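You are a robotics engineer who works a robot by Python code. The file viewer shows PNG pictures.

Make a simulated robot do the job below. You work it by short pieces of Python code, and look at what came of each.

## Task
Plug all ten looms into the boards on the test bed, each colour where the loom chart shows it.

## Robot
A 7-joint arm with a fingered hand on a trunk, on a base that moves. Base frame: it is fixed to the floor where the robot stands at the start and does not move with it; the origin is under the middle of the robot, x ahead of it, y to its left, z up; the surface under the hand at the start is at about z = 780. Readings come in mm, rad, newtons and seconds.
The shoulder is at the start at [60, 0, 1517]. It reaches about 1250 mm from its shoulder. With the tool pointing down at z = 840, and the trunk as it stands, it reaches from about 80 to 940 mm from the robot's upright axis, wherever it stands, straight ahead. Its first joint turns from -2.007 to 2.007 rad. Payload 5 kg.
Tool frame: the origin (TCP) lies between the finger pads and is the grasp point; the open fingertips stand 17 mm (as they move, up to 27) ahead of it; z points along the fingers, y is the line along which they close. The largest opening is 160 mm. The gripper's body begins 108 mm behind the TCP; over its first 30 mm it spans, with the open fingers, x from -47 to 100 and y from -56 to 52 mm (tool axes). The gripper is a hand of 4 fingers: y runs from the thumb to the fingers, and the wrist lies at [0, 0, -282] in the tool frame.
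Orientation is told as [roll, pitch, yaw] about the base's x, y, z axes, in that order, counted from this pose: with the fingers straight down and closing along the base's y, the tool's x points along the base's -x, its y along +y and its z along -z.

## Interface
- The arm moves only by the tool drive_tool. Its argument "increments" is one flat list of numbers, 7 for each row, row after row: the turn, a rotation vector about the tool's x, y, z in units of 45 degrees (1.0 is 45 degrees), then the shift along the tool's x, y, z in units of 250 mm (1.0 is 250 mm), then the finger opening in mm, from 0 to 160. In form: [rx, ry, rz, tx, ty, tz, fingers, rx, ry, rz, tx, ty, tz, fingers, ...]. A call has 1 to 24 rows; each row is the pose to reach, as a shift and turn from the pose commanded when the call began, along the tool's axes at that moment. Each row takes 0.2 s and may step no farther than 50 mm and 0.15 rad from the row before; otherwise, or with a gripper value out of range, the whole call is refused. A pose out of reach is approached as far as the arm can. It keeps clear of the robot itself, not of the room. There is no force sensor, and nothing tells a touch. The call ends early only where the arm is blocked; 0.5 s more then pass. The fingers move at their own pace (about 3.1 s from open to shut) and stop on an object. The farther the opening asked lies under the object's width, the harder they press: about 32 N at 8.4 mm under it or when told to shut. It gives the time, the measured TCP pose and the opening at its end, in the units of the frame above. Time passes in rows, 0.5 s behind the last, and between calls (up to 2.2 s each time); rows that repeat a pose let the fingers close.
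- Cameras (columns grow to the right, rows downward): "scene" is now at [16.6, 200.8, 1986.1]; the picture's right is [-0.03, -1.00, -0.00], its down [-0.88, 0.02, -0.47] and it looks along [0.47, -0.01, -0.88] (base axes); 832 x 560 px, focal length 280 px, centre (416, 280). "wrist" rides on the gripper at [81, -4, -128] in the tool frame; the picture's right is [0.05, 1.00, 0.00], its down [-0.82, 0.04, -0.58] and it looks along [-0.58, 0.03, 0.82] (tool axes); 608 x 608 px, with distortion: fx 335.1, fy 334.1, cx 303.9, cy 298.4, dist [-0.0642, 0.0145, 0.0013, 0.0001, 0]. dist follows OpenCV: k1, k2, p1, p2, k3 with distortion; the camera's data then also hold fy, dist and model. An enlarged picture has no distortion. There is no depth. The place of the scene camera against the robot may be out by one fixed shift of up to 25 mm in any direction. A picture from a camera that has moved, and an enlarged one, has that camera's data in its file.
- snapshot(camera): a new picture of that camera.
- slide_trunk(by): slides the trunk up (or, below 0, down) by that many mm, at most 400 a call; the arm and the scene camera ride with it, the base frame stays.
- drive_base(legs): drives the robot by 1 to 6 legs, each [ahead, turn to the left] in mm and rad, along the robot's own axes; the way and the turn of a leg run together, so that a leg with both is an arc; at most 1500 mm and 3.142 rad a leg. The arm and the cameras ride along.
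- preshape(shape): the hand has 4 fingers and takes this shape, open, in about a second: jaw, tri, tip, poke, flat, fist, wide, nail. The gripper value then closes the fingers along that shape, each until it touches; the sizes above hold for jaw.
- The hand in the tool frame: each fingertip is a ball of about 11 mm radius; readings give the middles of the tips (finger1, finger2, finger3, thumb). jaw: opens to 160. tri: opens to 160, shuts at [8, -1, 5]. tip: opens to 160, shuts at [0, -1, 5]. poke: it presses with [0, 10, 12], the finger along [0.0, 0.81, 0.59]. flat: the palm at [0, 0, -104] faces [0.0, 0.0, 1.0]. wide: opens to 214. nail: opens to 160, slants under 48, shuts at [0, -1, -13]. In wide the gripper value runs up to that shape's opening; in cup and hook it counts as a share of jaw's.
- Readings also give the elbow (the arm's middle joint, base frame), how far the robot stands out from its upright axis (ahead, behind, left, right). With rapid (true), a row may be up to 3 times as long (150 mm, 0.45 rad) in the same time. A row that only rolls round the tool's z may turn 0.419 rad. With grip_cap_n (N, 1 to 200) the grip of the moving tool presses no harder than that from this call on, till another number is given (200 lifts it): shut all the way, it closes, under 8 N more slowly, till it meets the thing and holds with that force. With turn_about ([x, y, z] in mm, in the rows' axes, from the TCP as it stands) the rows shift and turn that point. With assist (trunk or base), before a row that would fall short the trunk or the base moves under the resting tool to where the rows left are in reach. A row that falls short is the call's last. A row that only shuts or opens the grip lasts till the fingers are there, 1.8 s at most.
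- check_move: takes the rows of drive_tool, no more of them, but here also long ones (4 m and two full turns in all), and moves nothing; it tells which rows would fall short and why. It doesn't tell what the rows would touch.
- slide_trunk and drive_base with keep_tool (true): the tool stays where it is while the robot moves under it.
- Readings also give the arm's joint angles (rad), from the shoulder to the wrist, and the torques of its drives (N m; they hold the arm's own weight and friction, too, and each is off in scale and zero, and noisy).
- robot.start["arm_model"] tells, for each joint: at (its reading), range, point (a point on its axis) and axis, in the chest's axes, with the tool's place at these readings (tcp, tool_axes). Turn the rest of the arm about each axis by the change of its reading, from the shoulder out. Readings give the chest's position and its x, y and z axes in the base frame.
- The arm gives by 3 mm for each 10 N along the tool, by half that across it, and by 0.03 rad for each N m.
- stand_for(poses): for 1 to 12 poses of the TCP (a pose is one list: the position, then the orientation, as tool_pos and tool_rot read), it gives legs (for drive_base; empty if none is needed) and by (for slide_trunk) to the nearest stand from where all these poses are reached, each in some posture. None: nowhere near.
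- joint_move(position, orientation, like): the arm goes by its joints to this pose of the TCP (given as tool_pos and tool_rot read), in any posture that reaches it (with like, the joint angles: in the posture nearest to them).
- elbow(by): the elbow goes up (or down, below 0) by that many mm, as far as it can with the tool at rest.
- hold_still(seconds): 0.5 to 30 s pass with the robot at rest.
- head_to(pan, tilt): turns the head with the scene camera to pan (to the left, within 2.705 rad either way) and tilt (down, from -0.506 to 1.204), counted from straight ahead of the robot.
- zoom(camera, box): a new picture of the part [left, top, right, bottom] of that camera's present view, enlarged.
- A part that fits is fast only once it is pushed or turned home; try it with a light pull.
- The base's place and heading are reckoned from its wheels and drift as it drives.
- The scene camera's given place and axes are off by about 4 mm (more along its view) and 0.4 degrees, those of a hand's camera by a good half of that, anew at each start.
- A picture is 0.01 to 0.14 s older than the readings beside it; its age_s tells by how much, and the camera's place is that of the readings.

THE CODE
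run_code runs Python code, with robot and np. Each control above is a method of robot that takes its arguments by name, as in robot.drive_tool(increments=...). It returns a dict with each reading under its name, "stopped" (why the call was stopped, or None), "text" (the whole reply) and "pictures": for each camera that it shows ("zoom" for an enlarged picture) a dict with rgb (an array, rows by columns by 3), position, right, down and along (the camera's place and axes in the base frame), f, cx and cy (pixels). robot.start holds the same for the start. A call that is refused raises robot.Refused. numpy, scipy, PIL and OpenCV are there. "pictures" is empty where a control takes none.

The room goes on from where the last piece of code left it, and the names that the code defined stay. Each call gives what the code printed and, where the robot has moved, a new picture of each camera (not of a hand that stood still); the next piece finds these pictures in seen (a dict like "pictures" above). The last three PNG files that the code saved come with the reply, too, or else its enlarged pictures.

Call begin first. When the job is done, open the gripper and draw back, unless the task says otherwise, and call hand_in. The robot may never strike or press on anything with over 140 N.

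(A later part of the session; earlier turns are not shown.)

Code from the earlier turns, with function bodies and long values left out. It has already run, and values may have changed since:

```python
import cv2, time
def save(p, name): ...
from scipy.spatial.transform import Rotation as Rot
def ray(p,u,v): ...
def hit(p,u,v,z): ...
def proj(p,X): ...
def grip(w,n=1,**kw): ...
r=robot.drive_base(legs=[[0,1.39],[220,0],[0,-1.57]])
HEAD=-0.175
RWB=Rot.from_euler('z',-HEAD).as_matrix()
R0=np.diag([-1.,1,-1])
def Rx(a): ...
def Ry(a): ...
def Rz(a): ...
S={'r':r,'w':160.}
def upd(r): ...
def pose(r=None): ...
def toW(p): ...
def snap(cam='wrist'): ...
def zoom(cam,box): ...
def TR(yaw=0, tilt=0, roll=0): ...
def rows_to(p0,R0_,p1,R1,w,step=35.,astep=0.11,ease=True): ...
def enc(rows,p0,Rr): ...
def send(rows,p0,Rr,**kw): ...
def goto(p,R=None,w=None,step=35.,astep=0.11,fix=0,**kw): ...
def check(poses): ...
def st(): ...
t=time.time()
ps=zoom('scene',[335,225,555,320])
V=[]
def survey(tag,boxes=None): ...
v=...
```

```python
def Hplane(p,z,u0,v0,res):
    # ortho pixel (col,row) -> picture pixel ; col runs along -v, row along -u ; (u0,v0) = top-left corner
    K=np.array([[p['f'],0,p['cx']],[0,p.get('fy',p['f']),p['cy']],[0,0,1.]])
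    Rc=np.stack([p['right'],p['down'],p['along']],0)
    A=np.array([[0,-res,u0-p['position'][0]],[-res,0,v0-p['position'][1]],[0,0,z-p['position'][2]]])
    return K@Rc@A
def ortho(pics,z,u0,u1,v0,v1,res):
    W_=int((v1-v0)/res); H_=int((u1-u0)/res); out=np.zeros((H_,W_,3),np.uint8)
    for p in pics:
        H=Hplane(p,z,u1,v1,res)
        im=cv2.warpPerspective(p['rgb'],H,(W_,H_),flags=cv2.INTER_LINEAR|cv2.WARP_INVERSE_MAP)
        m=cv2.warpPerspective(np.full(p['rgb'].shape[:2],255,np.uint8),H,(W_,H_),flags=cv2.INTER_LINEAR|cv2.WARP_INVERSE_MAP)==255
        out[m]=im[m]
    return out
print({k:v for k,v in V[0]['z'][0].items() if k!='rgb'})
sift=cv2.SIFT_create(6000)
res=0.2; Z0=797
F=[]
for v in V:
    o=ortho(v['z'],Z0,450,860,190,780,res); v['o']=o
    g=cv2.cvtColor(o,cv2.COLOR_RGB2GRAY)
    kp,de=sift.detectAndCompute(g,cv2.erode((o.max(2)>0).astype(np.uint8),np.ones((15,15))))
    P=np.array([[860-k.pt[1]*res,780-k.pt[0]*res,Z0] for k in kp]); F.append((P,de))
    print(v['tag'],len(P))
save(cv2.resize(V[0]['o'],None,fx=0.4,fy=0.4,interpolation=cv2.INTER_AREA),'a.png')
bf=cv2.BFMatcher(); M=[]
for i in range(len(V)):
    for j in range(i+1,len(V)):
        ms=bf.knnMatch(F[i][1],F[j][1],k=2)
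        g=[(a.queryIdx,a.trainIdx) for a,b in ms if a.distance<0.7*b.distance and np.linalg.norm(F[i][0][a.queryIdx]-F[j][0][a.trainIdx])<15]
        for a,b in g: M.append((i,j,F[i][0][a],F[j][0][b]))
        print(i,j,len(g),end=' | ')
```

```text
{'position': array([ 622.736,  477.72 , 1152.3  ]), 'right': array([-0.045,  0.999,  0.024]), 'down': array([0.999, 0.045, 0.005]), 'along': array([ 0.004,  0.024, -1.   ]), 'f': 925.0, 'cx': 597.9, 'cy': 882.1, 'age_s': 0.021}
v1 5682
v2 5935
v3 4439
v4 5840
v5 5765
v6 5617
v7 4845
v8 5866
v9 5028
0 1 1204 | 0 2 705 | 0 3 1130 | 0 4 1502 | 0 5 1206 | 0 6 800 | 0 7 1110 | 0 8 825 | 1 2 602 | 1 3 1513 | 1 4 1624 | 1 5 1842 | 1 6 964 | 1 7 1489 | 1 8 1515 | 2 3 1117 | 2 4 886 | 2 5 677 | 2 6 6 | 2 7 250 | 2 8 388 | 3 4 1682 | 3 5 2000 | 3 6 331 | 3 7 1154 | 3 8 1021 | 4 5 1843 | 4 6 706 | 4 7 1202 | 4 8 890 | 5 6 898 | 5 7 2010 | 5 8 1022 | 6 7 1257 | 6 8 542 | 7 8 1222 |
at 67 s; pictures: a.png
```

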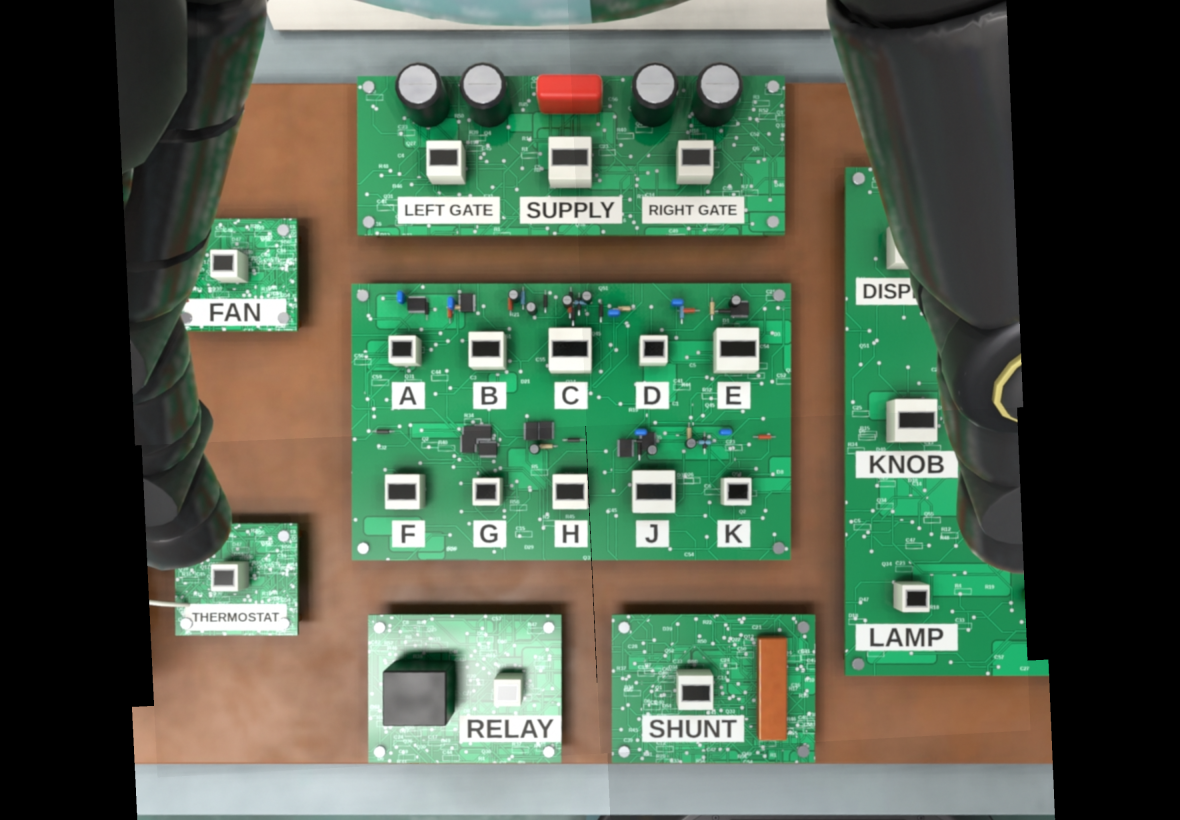

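```python
from scipy.optimize import least_squares
def camR(p):
    R=np.stack([p['right'],p['down'],p['along']],1); U,_,Vt=np.linalg.svd(R); return U@Vt
rng=np.random.default_rng(0); idx=rng.choice(len(M),6000,replace=False)
I=np.array([M[k][0] for k in idx]); J=np.array([M[k][1] for k in idx])
CP=np.array([v['z'][0]['position'] for v in V]); CR=np.array([camR(v['z'][0]) for v in V])
dI=np.einsum('nji,nj->ni',CR[I],np.array([M[k][2] for k in idx])-CP[I]); dJ=np.einsum('nji,nj->ni',CR[J],np.array([M[k][3] for k in idx])-CP[J])
def cams(x,free):
    he=Rot.from_rotvec(x[3:6]/300).as_matrix(); n=len(V)
    d=x[7:].reshape(n,6) if free else np.zeros((n,6))
    P=CP+CR@x[:3]+d[:,:3]; R=Rot.from_rotvec(d[:,3:]/300).as_matrix()@CR@he
    return P,R
def resid(x,free,sp=0.7,sr=0.5):
    P,R=cams(x,free); z=x[6]
    def h(k,d):
        w=np.einsum('nij,nj->ni',R[k],d); return (P[k]+w*((z-P[k][:,2])/w[:,2])[:,None])[:,:2]
    e=(h(I,dI)-h(J,dJ)).ravel()
    pr=[x[:6]/3*0.3]
    if free: pr.append((x[7:].reshape(-1,6)/np.array([sp]*3+[sr]*3)).ravel()*0.1)
    return np.concatenate([e]+pr)
x0=np.r_[np.zeros(6),797]
s=least_squares(resid,x0,args=(False,),loss='soft_l1',f_scale=0.3); e=resid(s.x,False)[:12000]; print(s.x,np.median(abs(e)))
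s2=least_squares(resid,np.r_[s.x,np.zeros(6*len(V))],args=(True,),loss='soft_l1',f_scale=0.15); e=resid(s2.x,True)[:12000]; print(s2.x[:7],np.median(abs(e))); print(s2.x[7:].reshape(-1,6))
```

```text
[  0.539  -1.21   -0.136  -0.392   0.066  -1.615 803.197] 0.6028065141402976
[  0.946 -50.915 142.187   0.342   0.111   0.113 922.394] 0.0005635295948422936
[[   0.389   -1.243  -84.982   -0.006    0.007    0.064]
 [  50.34    -0.359    1.228   -0.008    0.016    0.036]
 [ -24.499  158.725  -10.088    0.005    0.023   -0.058]
 [   0.085   48.841    2.971   -0.005   -0.004    0.037]
 [ -61.826    9.406    2.009    0.001    0.012    0.008]
 [  54.295   -1.154    0.506    0.013   -0.009   -0.113]
 [ -22.52  -158.985  -25.097   -0.002    0.019    0.048]
 [  -0.44   -39.173  -11.208   -0.024    0.015    0.077]
 [   3.447    1.583    3.933    0.064   -0.004   -0.102]]
at 67 s; pictures: none, as the robot has not moved
```

```python
def resid(x,free,wt=None,sp=0.7,sr=0.5):
    P,R=cams(x,free); z=x[6]
    def h(k,d):
        w=np.einsum('nij,nj->ni',R[k],d); return (P[k]+w*((z-P[k][:,2])/w[:,2])[:,None])[:,:2]
    e=(h(I,dI)-h(J,dJ))*(280/(0.5*(P[I][:,2]+P[J][:,2])-z))[:,None]
    if wt is None: return e
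    pr=[x[:3]/2,x[3:6]/1.2]
    if free: pr.append((x[7:].reshape(-1,6)/np.array([sp]*3+[sr]*3)).ravel())
    return np.concatenate([(e*wt[:,None]).ravel()]+pr)
x=np.r_[s.x,np.zeros(6*len(V))]
for c in (1,0.4,0.2,0.15):
    e=np.linalg.norm(resid(x,True),axis=1); wt=1/(1+(e/c)**2)/0.3
    x=least_squares(resid,x,args=(True,wt)).x
    print(c,x[:7],np.median(np.linalg.norm(resid(x,True),axis=1)))
print(x[7:].reshape(-1,6))
xBA=x
P,R=cams(x,True)
for k,v in enumerate(V):
    print(v['tag'],(v['R'].T@(P[k]-v['p'])).round(2),(v['R'].T@(CP[k]-v['p'])).round(2),Rot.from_matrix(v['R'].T@R[k]).as_rotvec().round(4))
```

```text
1 [ -0.441  -0.599   0.633   0.899   0.468  -0.489 802.043] 0.08730761485123847
0.4 [ -0.507  -0.538   0.455   0.819   0.535  -0.314 802.188] 0.07057297724780306
0.2 [ -0.511  -0.533   0.44    0.795   0.541  -0.297 802.206] 0.06698356794101944
0.15 [ -0.508  -0.539   0.439   0.768   0.536  -0.288 802.217] 0.06488114455760433
[[ 0.435 -0.273  0.337 -0.216  0.26   0.347]
 [-1.082  0.855 -0.828  0.115 -0.079  0.073]
 [-0.123  0.72  -0.04   0.328  0.214 -0.163]
 [-0.602 -0.099 -0.317 -0.606  0.104  0.157]
 [ 0.12  -0.189 -1.45  -0.199  0.192  0.088]
 [-0.07   0.186  0.931  0.273 -0.117 -0.33 ]
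 [ 0.561  0.179 -0.109  0.052  0.116  0.261]
 [-0.181 -0.684  0.61  -0.     0.195  0.268]
 [ 0.942 -0.695  0.866  0.381 -0.173 -0.516]]
v1 [  81.47   -4.43 -127.62] [  81.47   -3.64 -127.77] [-0.49  -0.465  1.466]
v2 [  80.72   -4.55 -125.84] [  79.48   -4.88 -127.35] [-0.491 -0.462  1.466]
v3 [  82.09   -5.85 -127.68] [  81.84   -6.06 -128.44] [-0.49  -0.463  1.466]
v4 [  80.06   -5.69 -126.83] [  79.65   -4.65 -127.87] [-0.489 -0.462  1.464]
v5 [  80.94   -4.34 -127.22] [  81.51   -3.64 -129.15] [-0.49  -0.465  1.465]
v6 [  80.84   -4.63 -127.97] [  80.15   -4.29 -127.86] [-0.49  -0.461  1.467]
v7 [  80.8    -3.76 -126.51] [  81.19   -3.43 -127.04] [-0.489 -0.462  1.466]
v8 [  81.9    -4.94 -128.13] [  81.05   -4.12 -128.24] [-0.491 -0.462  1.465]
v9 [  81.57   -5.56 -127.24] [  82.59   -4.35 -127.42] [-0.492 -0.461  1.465]
at 67 s; pictures: none, as the robot has not moved
```

```python
def setpose(p,P,R):
    q=dict(p); q['position']=np.array(P); q['right'],q['down'],q['along']=R[:,0],R[:,1],R[:,2]; return q
for k,v in enumerate(V):
    v['zc']=[setpose(z,P[k],R[k]) for z in v['z']]; v['fc']=setpose(v['full'],P[k],R[k])
CT=np.mean([v['R'].T@(P[k]-v['p']) for k,v in enumerate(V)],0); CRT=Rot.from_matrix([v['R'].T@R[k] for k,v in enumerate(V)]).mean().as_matrix()
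HEp=xBA[:3].copy(); HER=Rot.from_rotvec(xBA[3:6]/300).as_matrix(); ZP=xBA[6]
print(CT,Rot.from_matrix(CRT).as_rotvec())
px=dict(A=(403,349),B=(486,349),C=(570,349),D=(654,349),E=(738,349),F=(403,492),G=(486,492),H=(570,492),J=(654,492),K=(738,492),LG=(444,157),SUP=(570,157),RG=(696,157),FAN=(223,262),TH=(223,577),REL=(508,692),SH=(696,692),LAMP=(917,598),KNOB=(917,419),DISP=(917,245))
def tri(os_,ds):
    A=np.zeros((3,3)); b=np.zeros(3)
    for o,d in zip(os_,ds):
        d=d/np.linalg.norm(d); Q=np.eye(3)-np.outer(d,d); A+=Q; b+=Q@o
    X=np.linalg.solve(A,b)
    return X,[np.linalg.norm(np.cross(X-o,d/np.linalg.norm(d))) for o,d in zip(os_,ds)]
SK={}; tiles=[]
for n,(c,r_) in px.items():
    X=np.array([860-r_*0.5,780-c*0.5,797]); o=CP[0]; X=o+(X-o)*(815-o[2])/(797-o[2])
    os_=[];ds=[];sz=[];row=[]
    for k,v in enumerate(V):
        im=ortho(v['zc'],815,X[0]-15,X[0]+15,X[1]-15,X[1]+15,0.1); row.append(cv2.resize(im,(100,100),interpolation=cv2.INTER_AREA))
        g=cv2.GaussianBlur(im,(0,0),1).min(2).astype(float)
        hi=np.percentile(g,90); lo=g[135:165,135:165].mean()
        if hi-lo<70: continue
        nl,lab,stt,cen=cv2.connectedComponentsWithStats((g<(hi+lo)/2).astype(np.uint8))
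        l=lab[150,150]
        if l==0 or stt[l,2]>200 or stt[l,3]>120 or stt[l,4]<0.85*stt[l,2]*stt[l,3]: continue
        Y=np.array([X[0]+15-cen[l][1]*0.1,X[1]+15-cen[l][0]*0.1,815]); os_.append(P[k]); ds.append(Y-P[k]); sz.append(stt[l,2:4]*0.1)
    tiles.append(np.hstack(row))
    if len(os_)>=2:
        Y,e=tri(os_,ds); SK[n]=Y; print(n,Y.round(2),len(e),round(max(e),2),np.median(sz,0))
    else: print(n,'few',X,[(o+d).round(2) for o,d in zip(os_,ds)])
save(np.vstack(tiles[:10]),'a.png'); save(np.vstack(tiles[10:]),'b.png')
```

```text
[  81.155   -4.863 -127.226] [-0.49  -0.463  1.466]
A [681.21 574.03 813.5 ] 7 0.03 [9.2 6.9]
B [681.32 533.98 813.51] 7 0.02 [13.   7.4]
C [681.42 493.95 813.57] 6 0.03 [16.7  7.4]
D [681.52 453.91 813.51] 8 0.05 [9.3 7. ]
E [681.62 413.86 813.47] 7 0.03 [16.7  7.4]
F [613.15 573.86 813.54] 6 0.04 [13.1  7.4]
G [613.26 533.82 813.5 ] 8 0.05 [9.2 6.9]
H [613.37 493.79 813.54] 8 0.05 [13.05  7.35]
J [613.48 453.73 813.58] 8 0.04 [16.6   7.35]
K [613.58 413.69 813.55] 8 0.05 [9.25 6.95]
LG [772.38 554.25 813.42] 6 0.04 [13.2   7.55]
SUP [772.58 494.16 813.4 ] 4 0.1 [16.95  7.7 ]
RG [772.7  434.1  813.44] 5 0.05 [13.2  7.6]
FAN [722.05 659.26 813.41] 5 0.05 [9.4 7.2]
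TH [571.88 658.91 813.43] 3 0.05 [9.3 7. ]
REL [517.2  523.55 813.56] 5 0.06 [9.4 7.1]
SH [517.42 433.43 813.62] 6 0.06 [13.05  7.4 ]
LAMP [562.75 328.45 813.56] 5 0.03 [9.3 7.1]
KNOB [647.82 328.69 813.46] 4 0.01 [16.75  7.4 ]
DISP [732.91 328.88 813.49] 4 0.03 [16.7   7.45]
at 67 s; pictures: a.png, b.png
```

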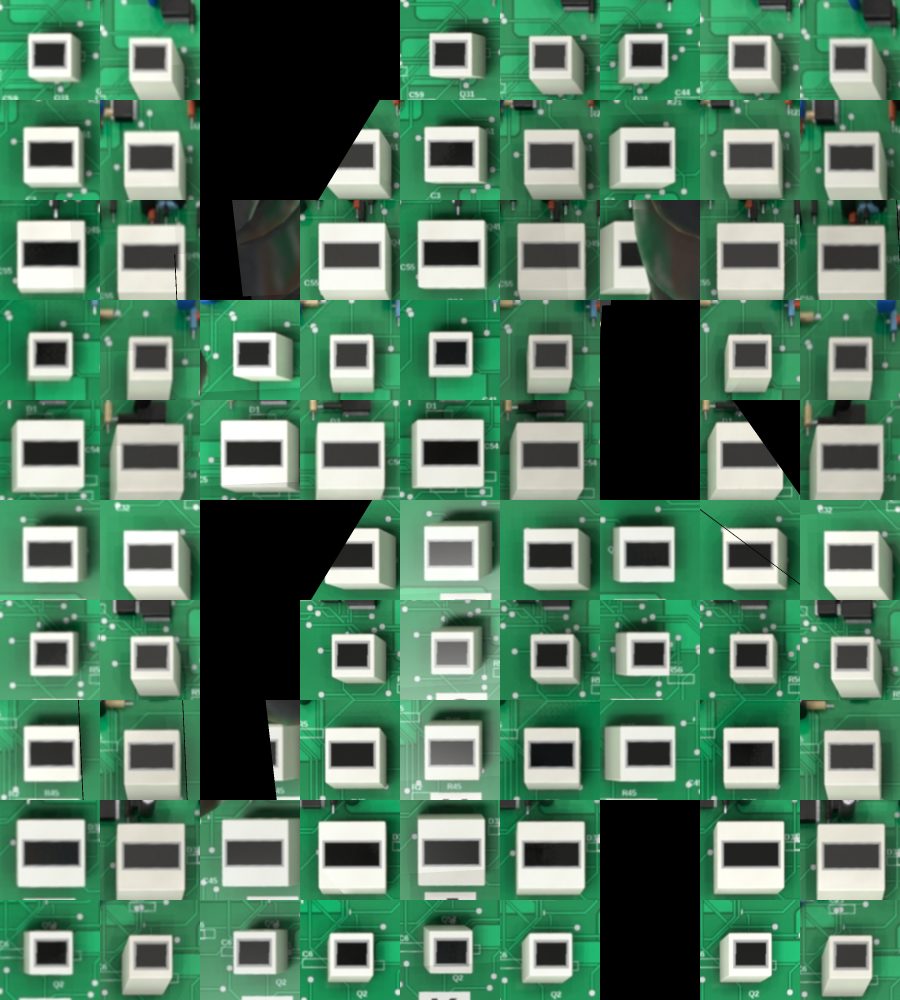

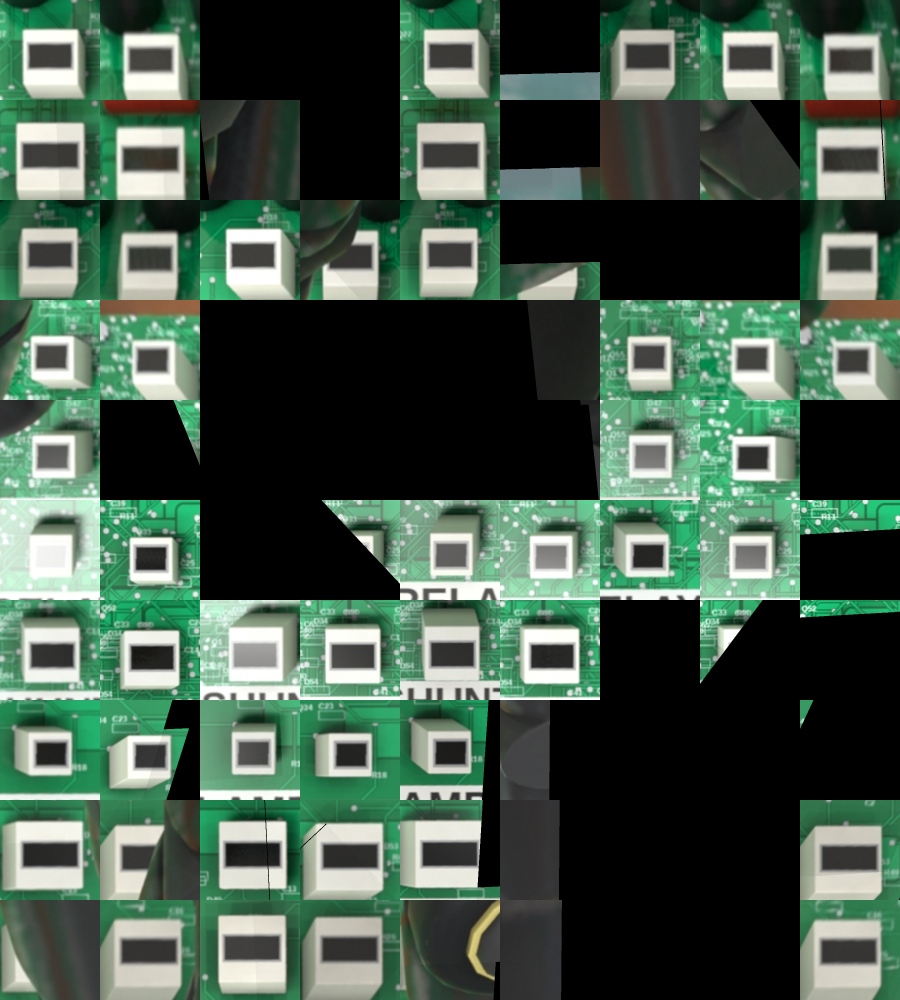

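```python
def fixcam(p,use_tool=True):
    # corrected wrist pose: mount error, averaged with the tool reading
    R=camR(p); Pc=p['position']+R@HEp; Rc=R@HER
    if use_tool:
        pt,Rt=pose(); P2=pt+Rt@CT; R2=Rt@CRT
        Pc=0.5*(Pc+P2); Rc=Rot.from_matrix([Rc,R2]).mean(weights=[0.6,0.4]).as_matrix()
    return setpose(p,Pc,Rc)
def wz(box): return fixcam(zoom('wrist',box))
def zoom_at(X,half,cam='wrist',full=None):
    full=full or snap(cam); c=proj(full,X)[0]; h,w=full['rgb'].shape[:2]
    hx=half*w/h
    cx=np.clip(c[0],hx,w-hx); cy=np.clip(c[1],half,h-half)
    z=zoom(cam,[cx-hx,cy-half,cx+hx,cy+half])
    return fixcam(z) if cam=='wrist' else z
def grid_view(boxes=None):
    boxes=boxes or [[x,y,x+200,y+200] for y in (0,170,320) for x in (104,304)]
    return [wz(b) for b in boxes]
goto([600,250,1000],TR(0,20))
goto([620,0,1050],TR(0,30)); st(); L1=grid_view()
o=ortho(L1,785,420,1020,-260,260,0.5); save(o,'a.png')
goto([510,110,860],TR(0,35)); st(); L2=grid_view()
o=ortho(L2,785,440,620,0,240,0.2); save(o,'b.png')
```

```text
t 72.2 p [ 619.5    1.2 1051.8] z [-0.497  0.002 -0.868] y [0.003 1.    0.001] w 159.2 q [0.398, 1.162, 0.134, 1.475, -0.319, 1.038, -1.641] trunk 118.0
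t 74.6 p [512.2 109.6 856.2] z [-0.573 -0.006 -0.82 ] y [ 0.001  1.    -0.008] w 159.2 q [0.258, 1.454, 0.099, 1.51, -0.314, 0.81, -1.491] trunk 118.0
at 75 s; pictures: scene, wrist, a.png, b.png
```

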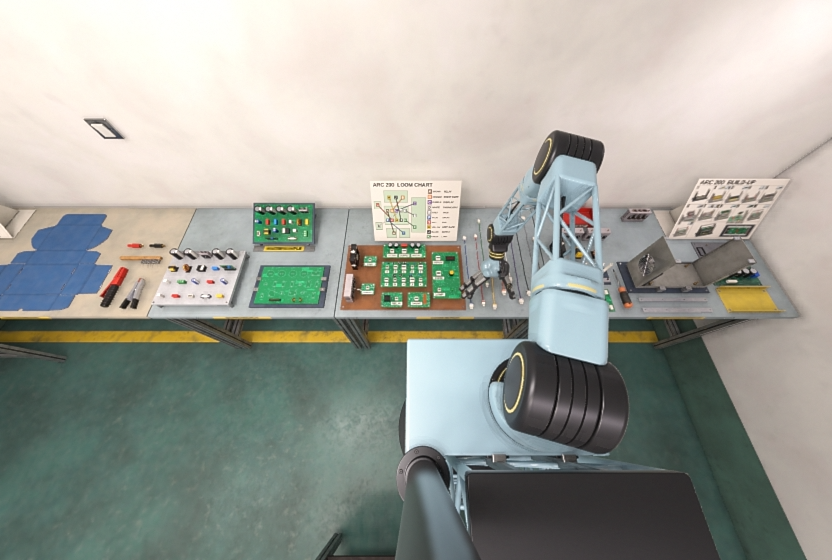

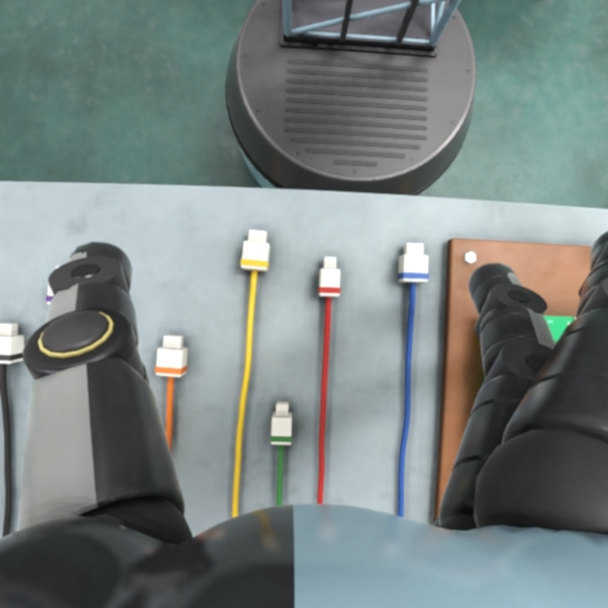

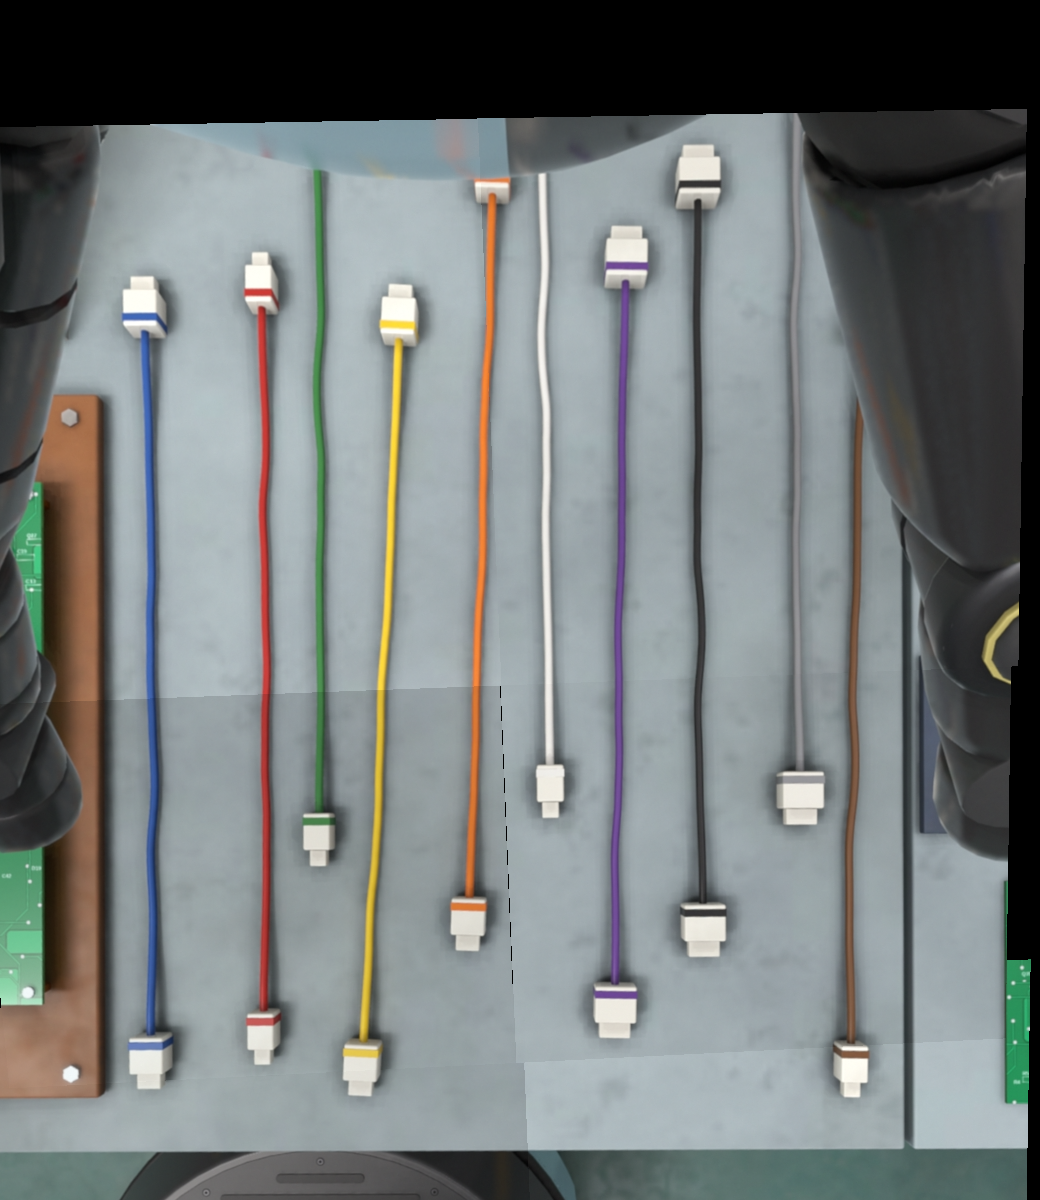

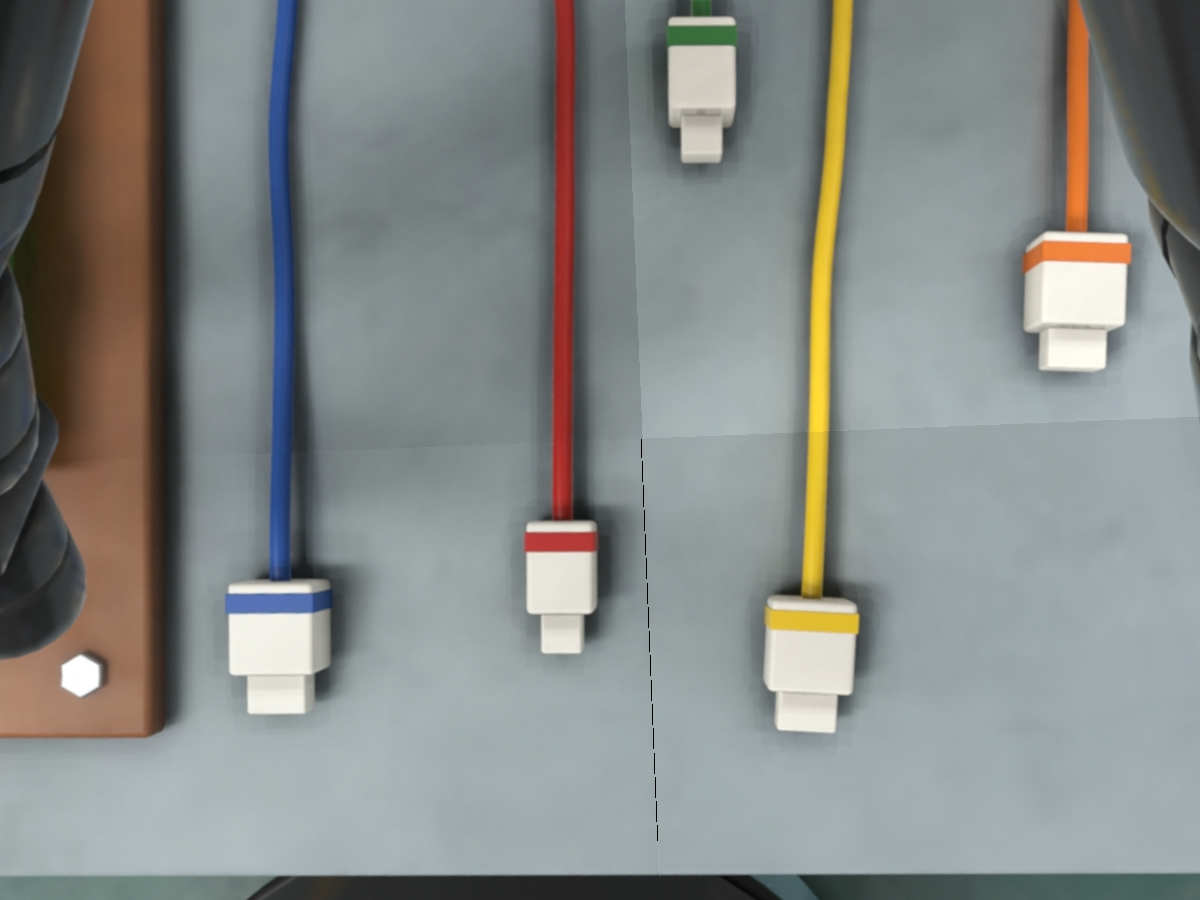

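```python
ztop={n:zoom_at(X,30) for n,X in dict(red=[505,127,788],yellow=[489,78,788],blue=[493,184,788]).items()}
goto([480,110,840],TR(0,-20)); st()
zfr={n:zoom_at(X,30) for n,X in dict(red=[505,127,788],yellow=[489,78,788],blue=[493,184,788]).items()}
save(np.vstack([np.hstack([ztop[n]['rgb'] for n in ('red','yellow')]),np.hstack([zfr[n]['rgb'] for n in ('red','yellow')])]),'a.png')
print(ztop['red']['f'],zfr['red']['f'])
```

```text
t 77.5 p [477.1 112.9 842.7] z [ 0.337  0.    -0.941] y [0.002 1.    0.001] w 159.2 q [0.117, 1.44, -0.161, 2.157, -0.271, -0.819, -1.457] trunk 118.0
3374.8 3350.6
at 78 s; pictures: scene, wrist, a.png
```

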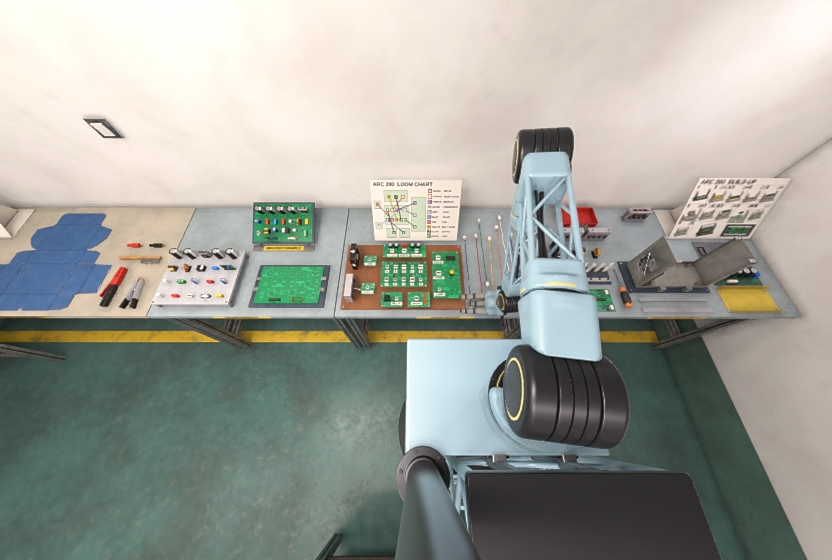

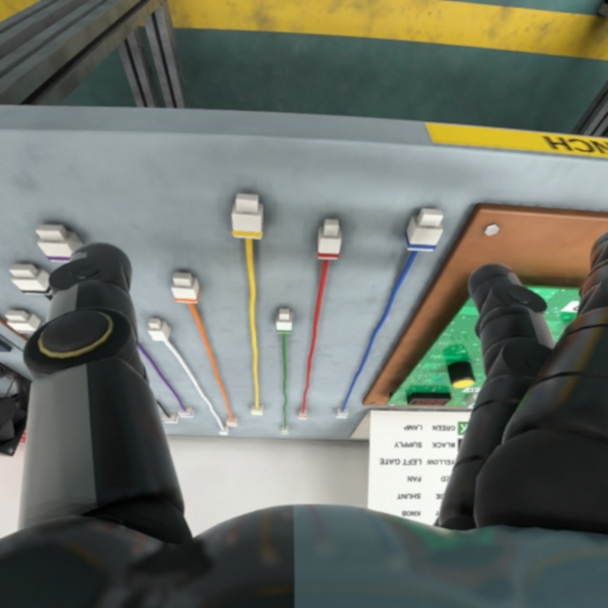

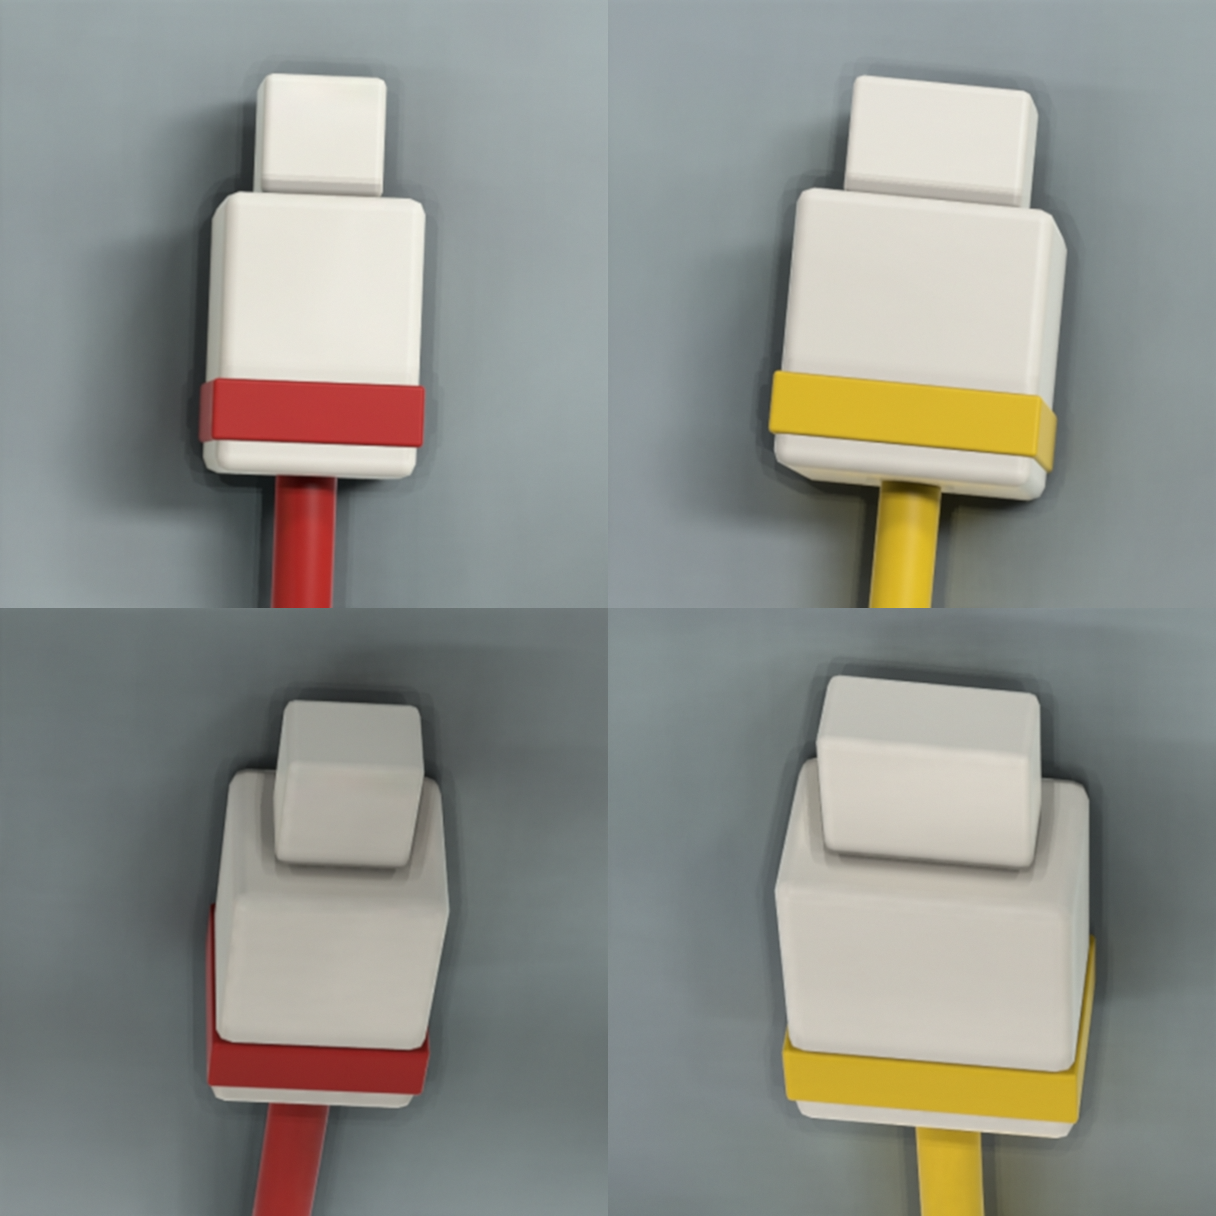

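```python
def tri2(pa,a,pb,b): 
    X,e=tri([pa['position'],pb['position']],[ray(pa,*a),ray(pb,*b)]); return X.round(2),round(max(e),2)
a,b=ztop['red'],zfr['red']
for n,p1,p2 in [('band',(215,378),(210,432)),('band',(424,386),(429,442)),('band',(422,447),(424,485)),('band',(213,441),(211,478)),('bodyfront',(224,192),(216,288)),('bodyfront',(425,198),(449,298)),('nose',(262,73),(275,154)),('nose',(387,77),(425,160)),('rear',(218,476),(214,494))]:
    print(n,*tri2(a,p1,b,p2))
a,b=ztop['yellow'],zfr['yellow']
for n,p1,p2 in [('band',(167,371),(175,435)),('band',(432,394),(470,464)),('band',(428,457),(468,515)),('band',(161,431),(179,491)),('bodyfront',(191,187),(167,280)),('nose',(246,74),(208,131))]:
    print(n,*tri2(a,p1,b,p2))
def hitx(p,u,v,x):
    d=ray(p,u,v); return p['position']+d*(x-p['position'][0])/d[0]
print('table edge',hit(zfr['red'],300,300,780))
```

```text
band [510.06 121.23 792.68] 0.39
band [509.99 134.74 792.72] 0.53
band [513.88 134.86 792.76] 0.62
band [514.07 121.45 792.83] 0.57
bodyfront [498.17 120.98 792.25] 0.02
bodyfront [497.97 134.33 792.34] 0.5
nose [490.1  123.53 789.38] 0.23
nose [489.98 131.93 789.39] 0.51
rear [516.28 121.86 792.17] 0.53
band [494.26  70.26 792.28] 0.4
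band [495.02  87.35 792.72] 0.51
band [499.06  87.14 792.84] 0.39
band [498.16  70.11 792.89] 0.38
bodyfront [482.47  71.32 792.44] 0.39
nose [474.52  74.11 789.49] 0.41
table edge [510.903 127.614 780.   ]
at 78 s; pictures: none, as the robot has not moved
```

```python
goto([520,200,1000],TR(0,0),w=20)
goto([560,420,1300],TR(0,-10),w=20); st()
def sgrip(w,n=2,**kw):
    r=upd(robot.drive_tool(increments=[0,0,0,0,0,0,float(w)]*n,**kw)); S['w']=w; return r
r=sgrip(20); print(r['fingertips'])
zt=wz([204,200,404,400]); 
upd(robot.preshape(shape='nail')); r=sgrip(20,3); r=sgrip(20,3); print(r['fingertips'])
zn=wz([204,200,404,400])
save(np.hstack([zt['rgb'],zn['rgb']]),'a.png')
goto([480,420,1400],TR(0,50),w=20); st()
p,R=pose()
z1=zoom_at(p-R[:,2]*50,45,'scene'); save(z1,'b.png')
upd(robot.preshape(shape='tip')); r=sgrip(20,3); r=sgrip(20,3)
z2=zoom_at(p-R[:,2]*50,45,'scene'); save(z2,'c.png')
```

```text
t 83.0 p [ 560.6  423.5 1300.4] z [ 0.173  0.001 -0.985] y [0.001 1.    0.001] w 19.6 q [-0.476, 0.396, -0.068, 2.229, -0.127, 0.361, -1.038] trunk 122.0
[[29.5, 123.3, -12.6], [0.6, 20.0, 6.2], [-30.6, 125.5, -14.8], [0.9, -22.0, 4.3]]
[[30.1, 121.5, -12.2], [0.1, 20.4, -12.2], [-30.6, 125.5, -14.8], [0.7, -23.4, -14.4]]
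t 91.8 p [ 480.3  419.8 1398.2] z [-0.766 -0.002 -0.643] y [ 0.     1.    -0.003] w 20.7 q [-0.216, 0.628, 0.113, 1.777, 0.188, 1.576, -1.314] trunk 122.0
at 97 s; pictures: scene, wrist, a.png, b.png, c.png
```

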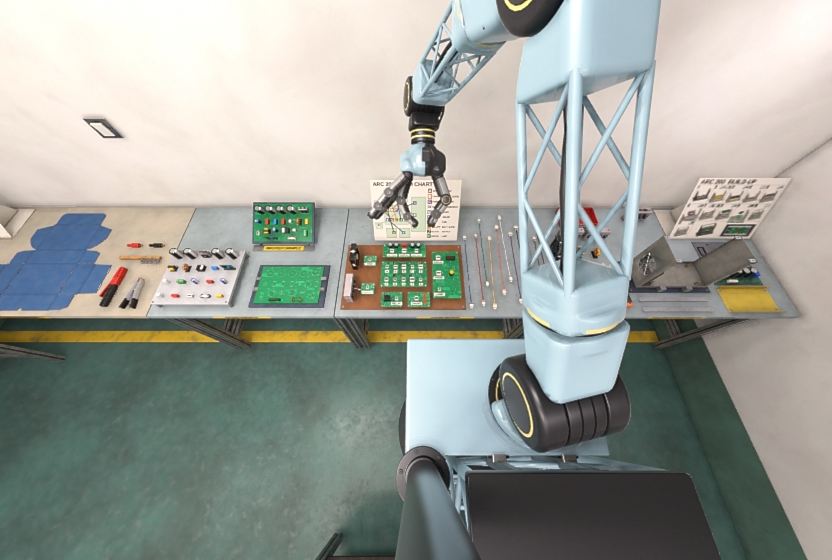

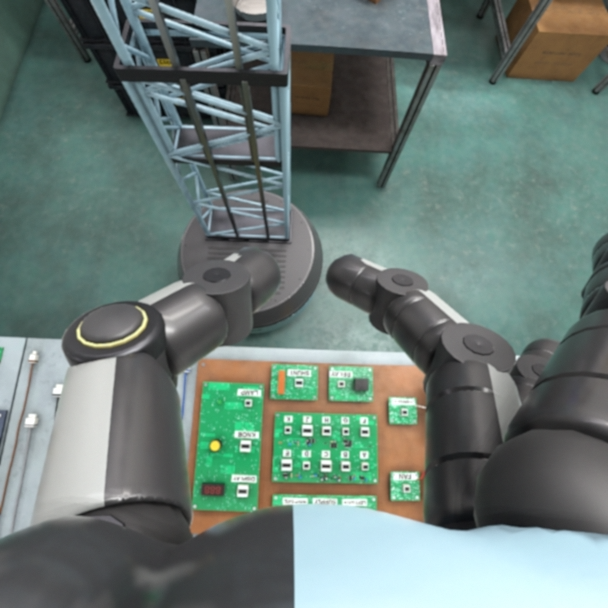

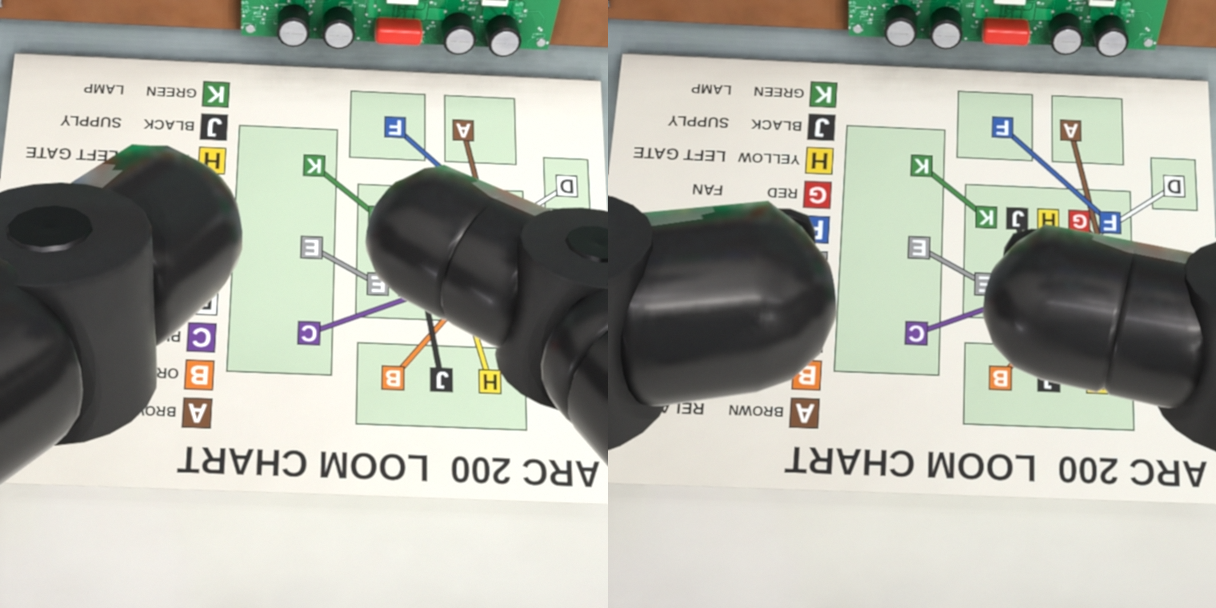

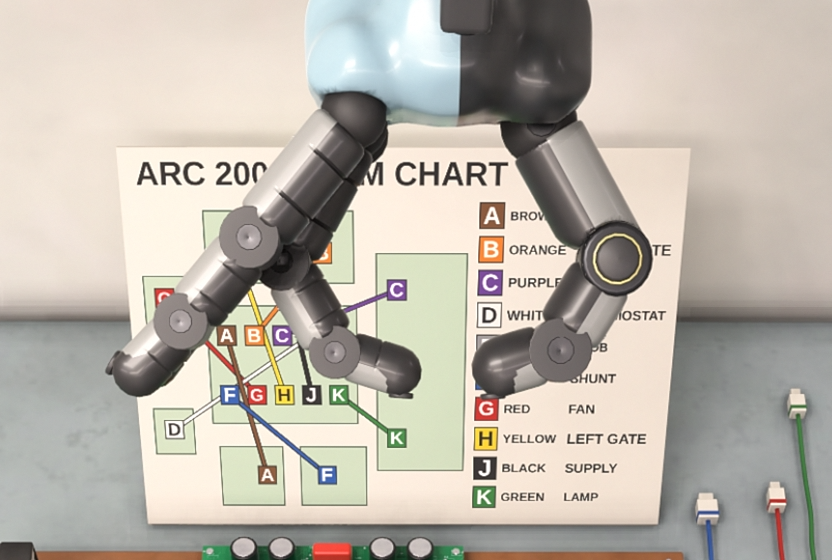

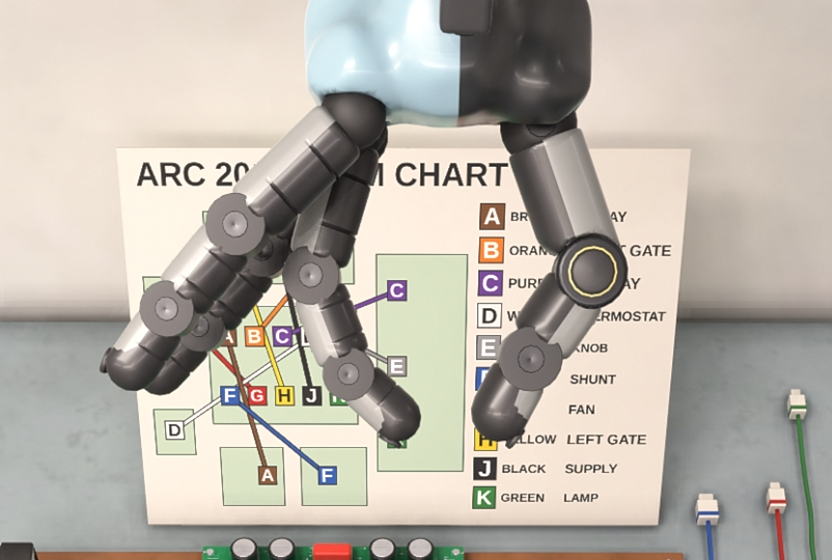

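```python
p,R=pose()
def toolhit(pic,uv,x):
    d=R.T@ray(pic,*uv); o=R.T@(pic['position']-p); return (o+d*(x-o[0])/d[0]).round(1)
for n,uv,x in [('f tip',(395,412),0),('f dip',(348,373),11),('f pip',(311,273),12),('f mcp',(360,120),0),('t tip',(501,408),0),('t dip',(532,357),13),('t pip',(590,269),15),('t mcp',(540,125),0),('o tip',(132,367),30),('o dip',(167,307),41),('o pip',(235,222),42),('o mcp',(352,118),30),('palmL',(308,80),30),('palmR',(590,80),30),('palmbot',(450,123),30),('cam',(465,30),95)]:
    print(n,toolhit(z2,uv,x))
print(S['r']['fingertips'])
goto([520,100,1100],TR(-60,0)); st()
goto([520,60,1000],TR(-180,0)); st()
sc=zoom('scene',[340,238,470,318]); save(sc,'a.png')
print({n:proj(sc,SK[n])[0].round(1) for n in ('A','K','TH','DISP')})
```

```text
f tip [0.  8.8 3. ]
f dip [ 11.   28.  -13.1]
f pip [ 12.   42.6 -52.7]
f mcp [   0.    22.6 -112.8]
t tip [  0.  -35.6   1.4]
t dip [ 13.  -47.4 -19.3]
t pip [ 15.  -70.2 -53.8]
t mcp [   0.   -50.3 -110.8]
o tip [ 30.  113.9 -15.6]
o dip [ 41.   97.6 -38.5]
o pip [ 42.   70.1 -70.2]
o mcp [  30.    24.9 -109.6]
palmL [  30.    41.8 -123.6]
palmR [  30.   -67.2 -123.3]
palmbot [  30.   -13.2 -107.7]
cam [  95.   -16.8 -130. ]
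[[30.3, 123.4, -14.4], [0.8, 20.3, 5.5], [-30.0, 121.8, -11.4], [0.2, -23.0, 4.7]]
t 100.9 p [ 518.6   99.8 1101.5] z [ 0.004  0.    -1.   ] y [0.868 0.496 0.004] w 21.5 q [0.202, 0.785, -0.063, 2.248, 0.41, 0.115, -1.171] trunk 122.0
t 106.7 p [ 521.5   58.6 1000.1] z [-0.003 -0.002 -1.   ] y [ 0.005 -1.     0.002] w 21.5 q [0.274, 1.011, -0.068, 2.124, 1.407, 0.056, -0.15] trunk 122.0
{'A': array([287.6, 203.3]), 'K': array([502. , 283.7]), 'TH': array([162.2, 334.9]), 'DISP': array([612.8, 144.7])}
at 107 s; pictures: scene, wrist, a.png
```

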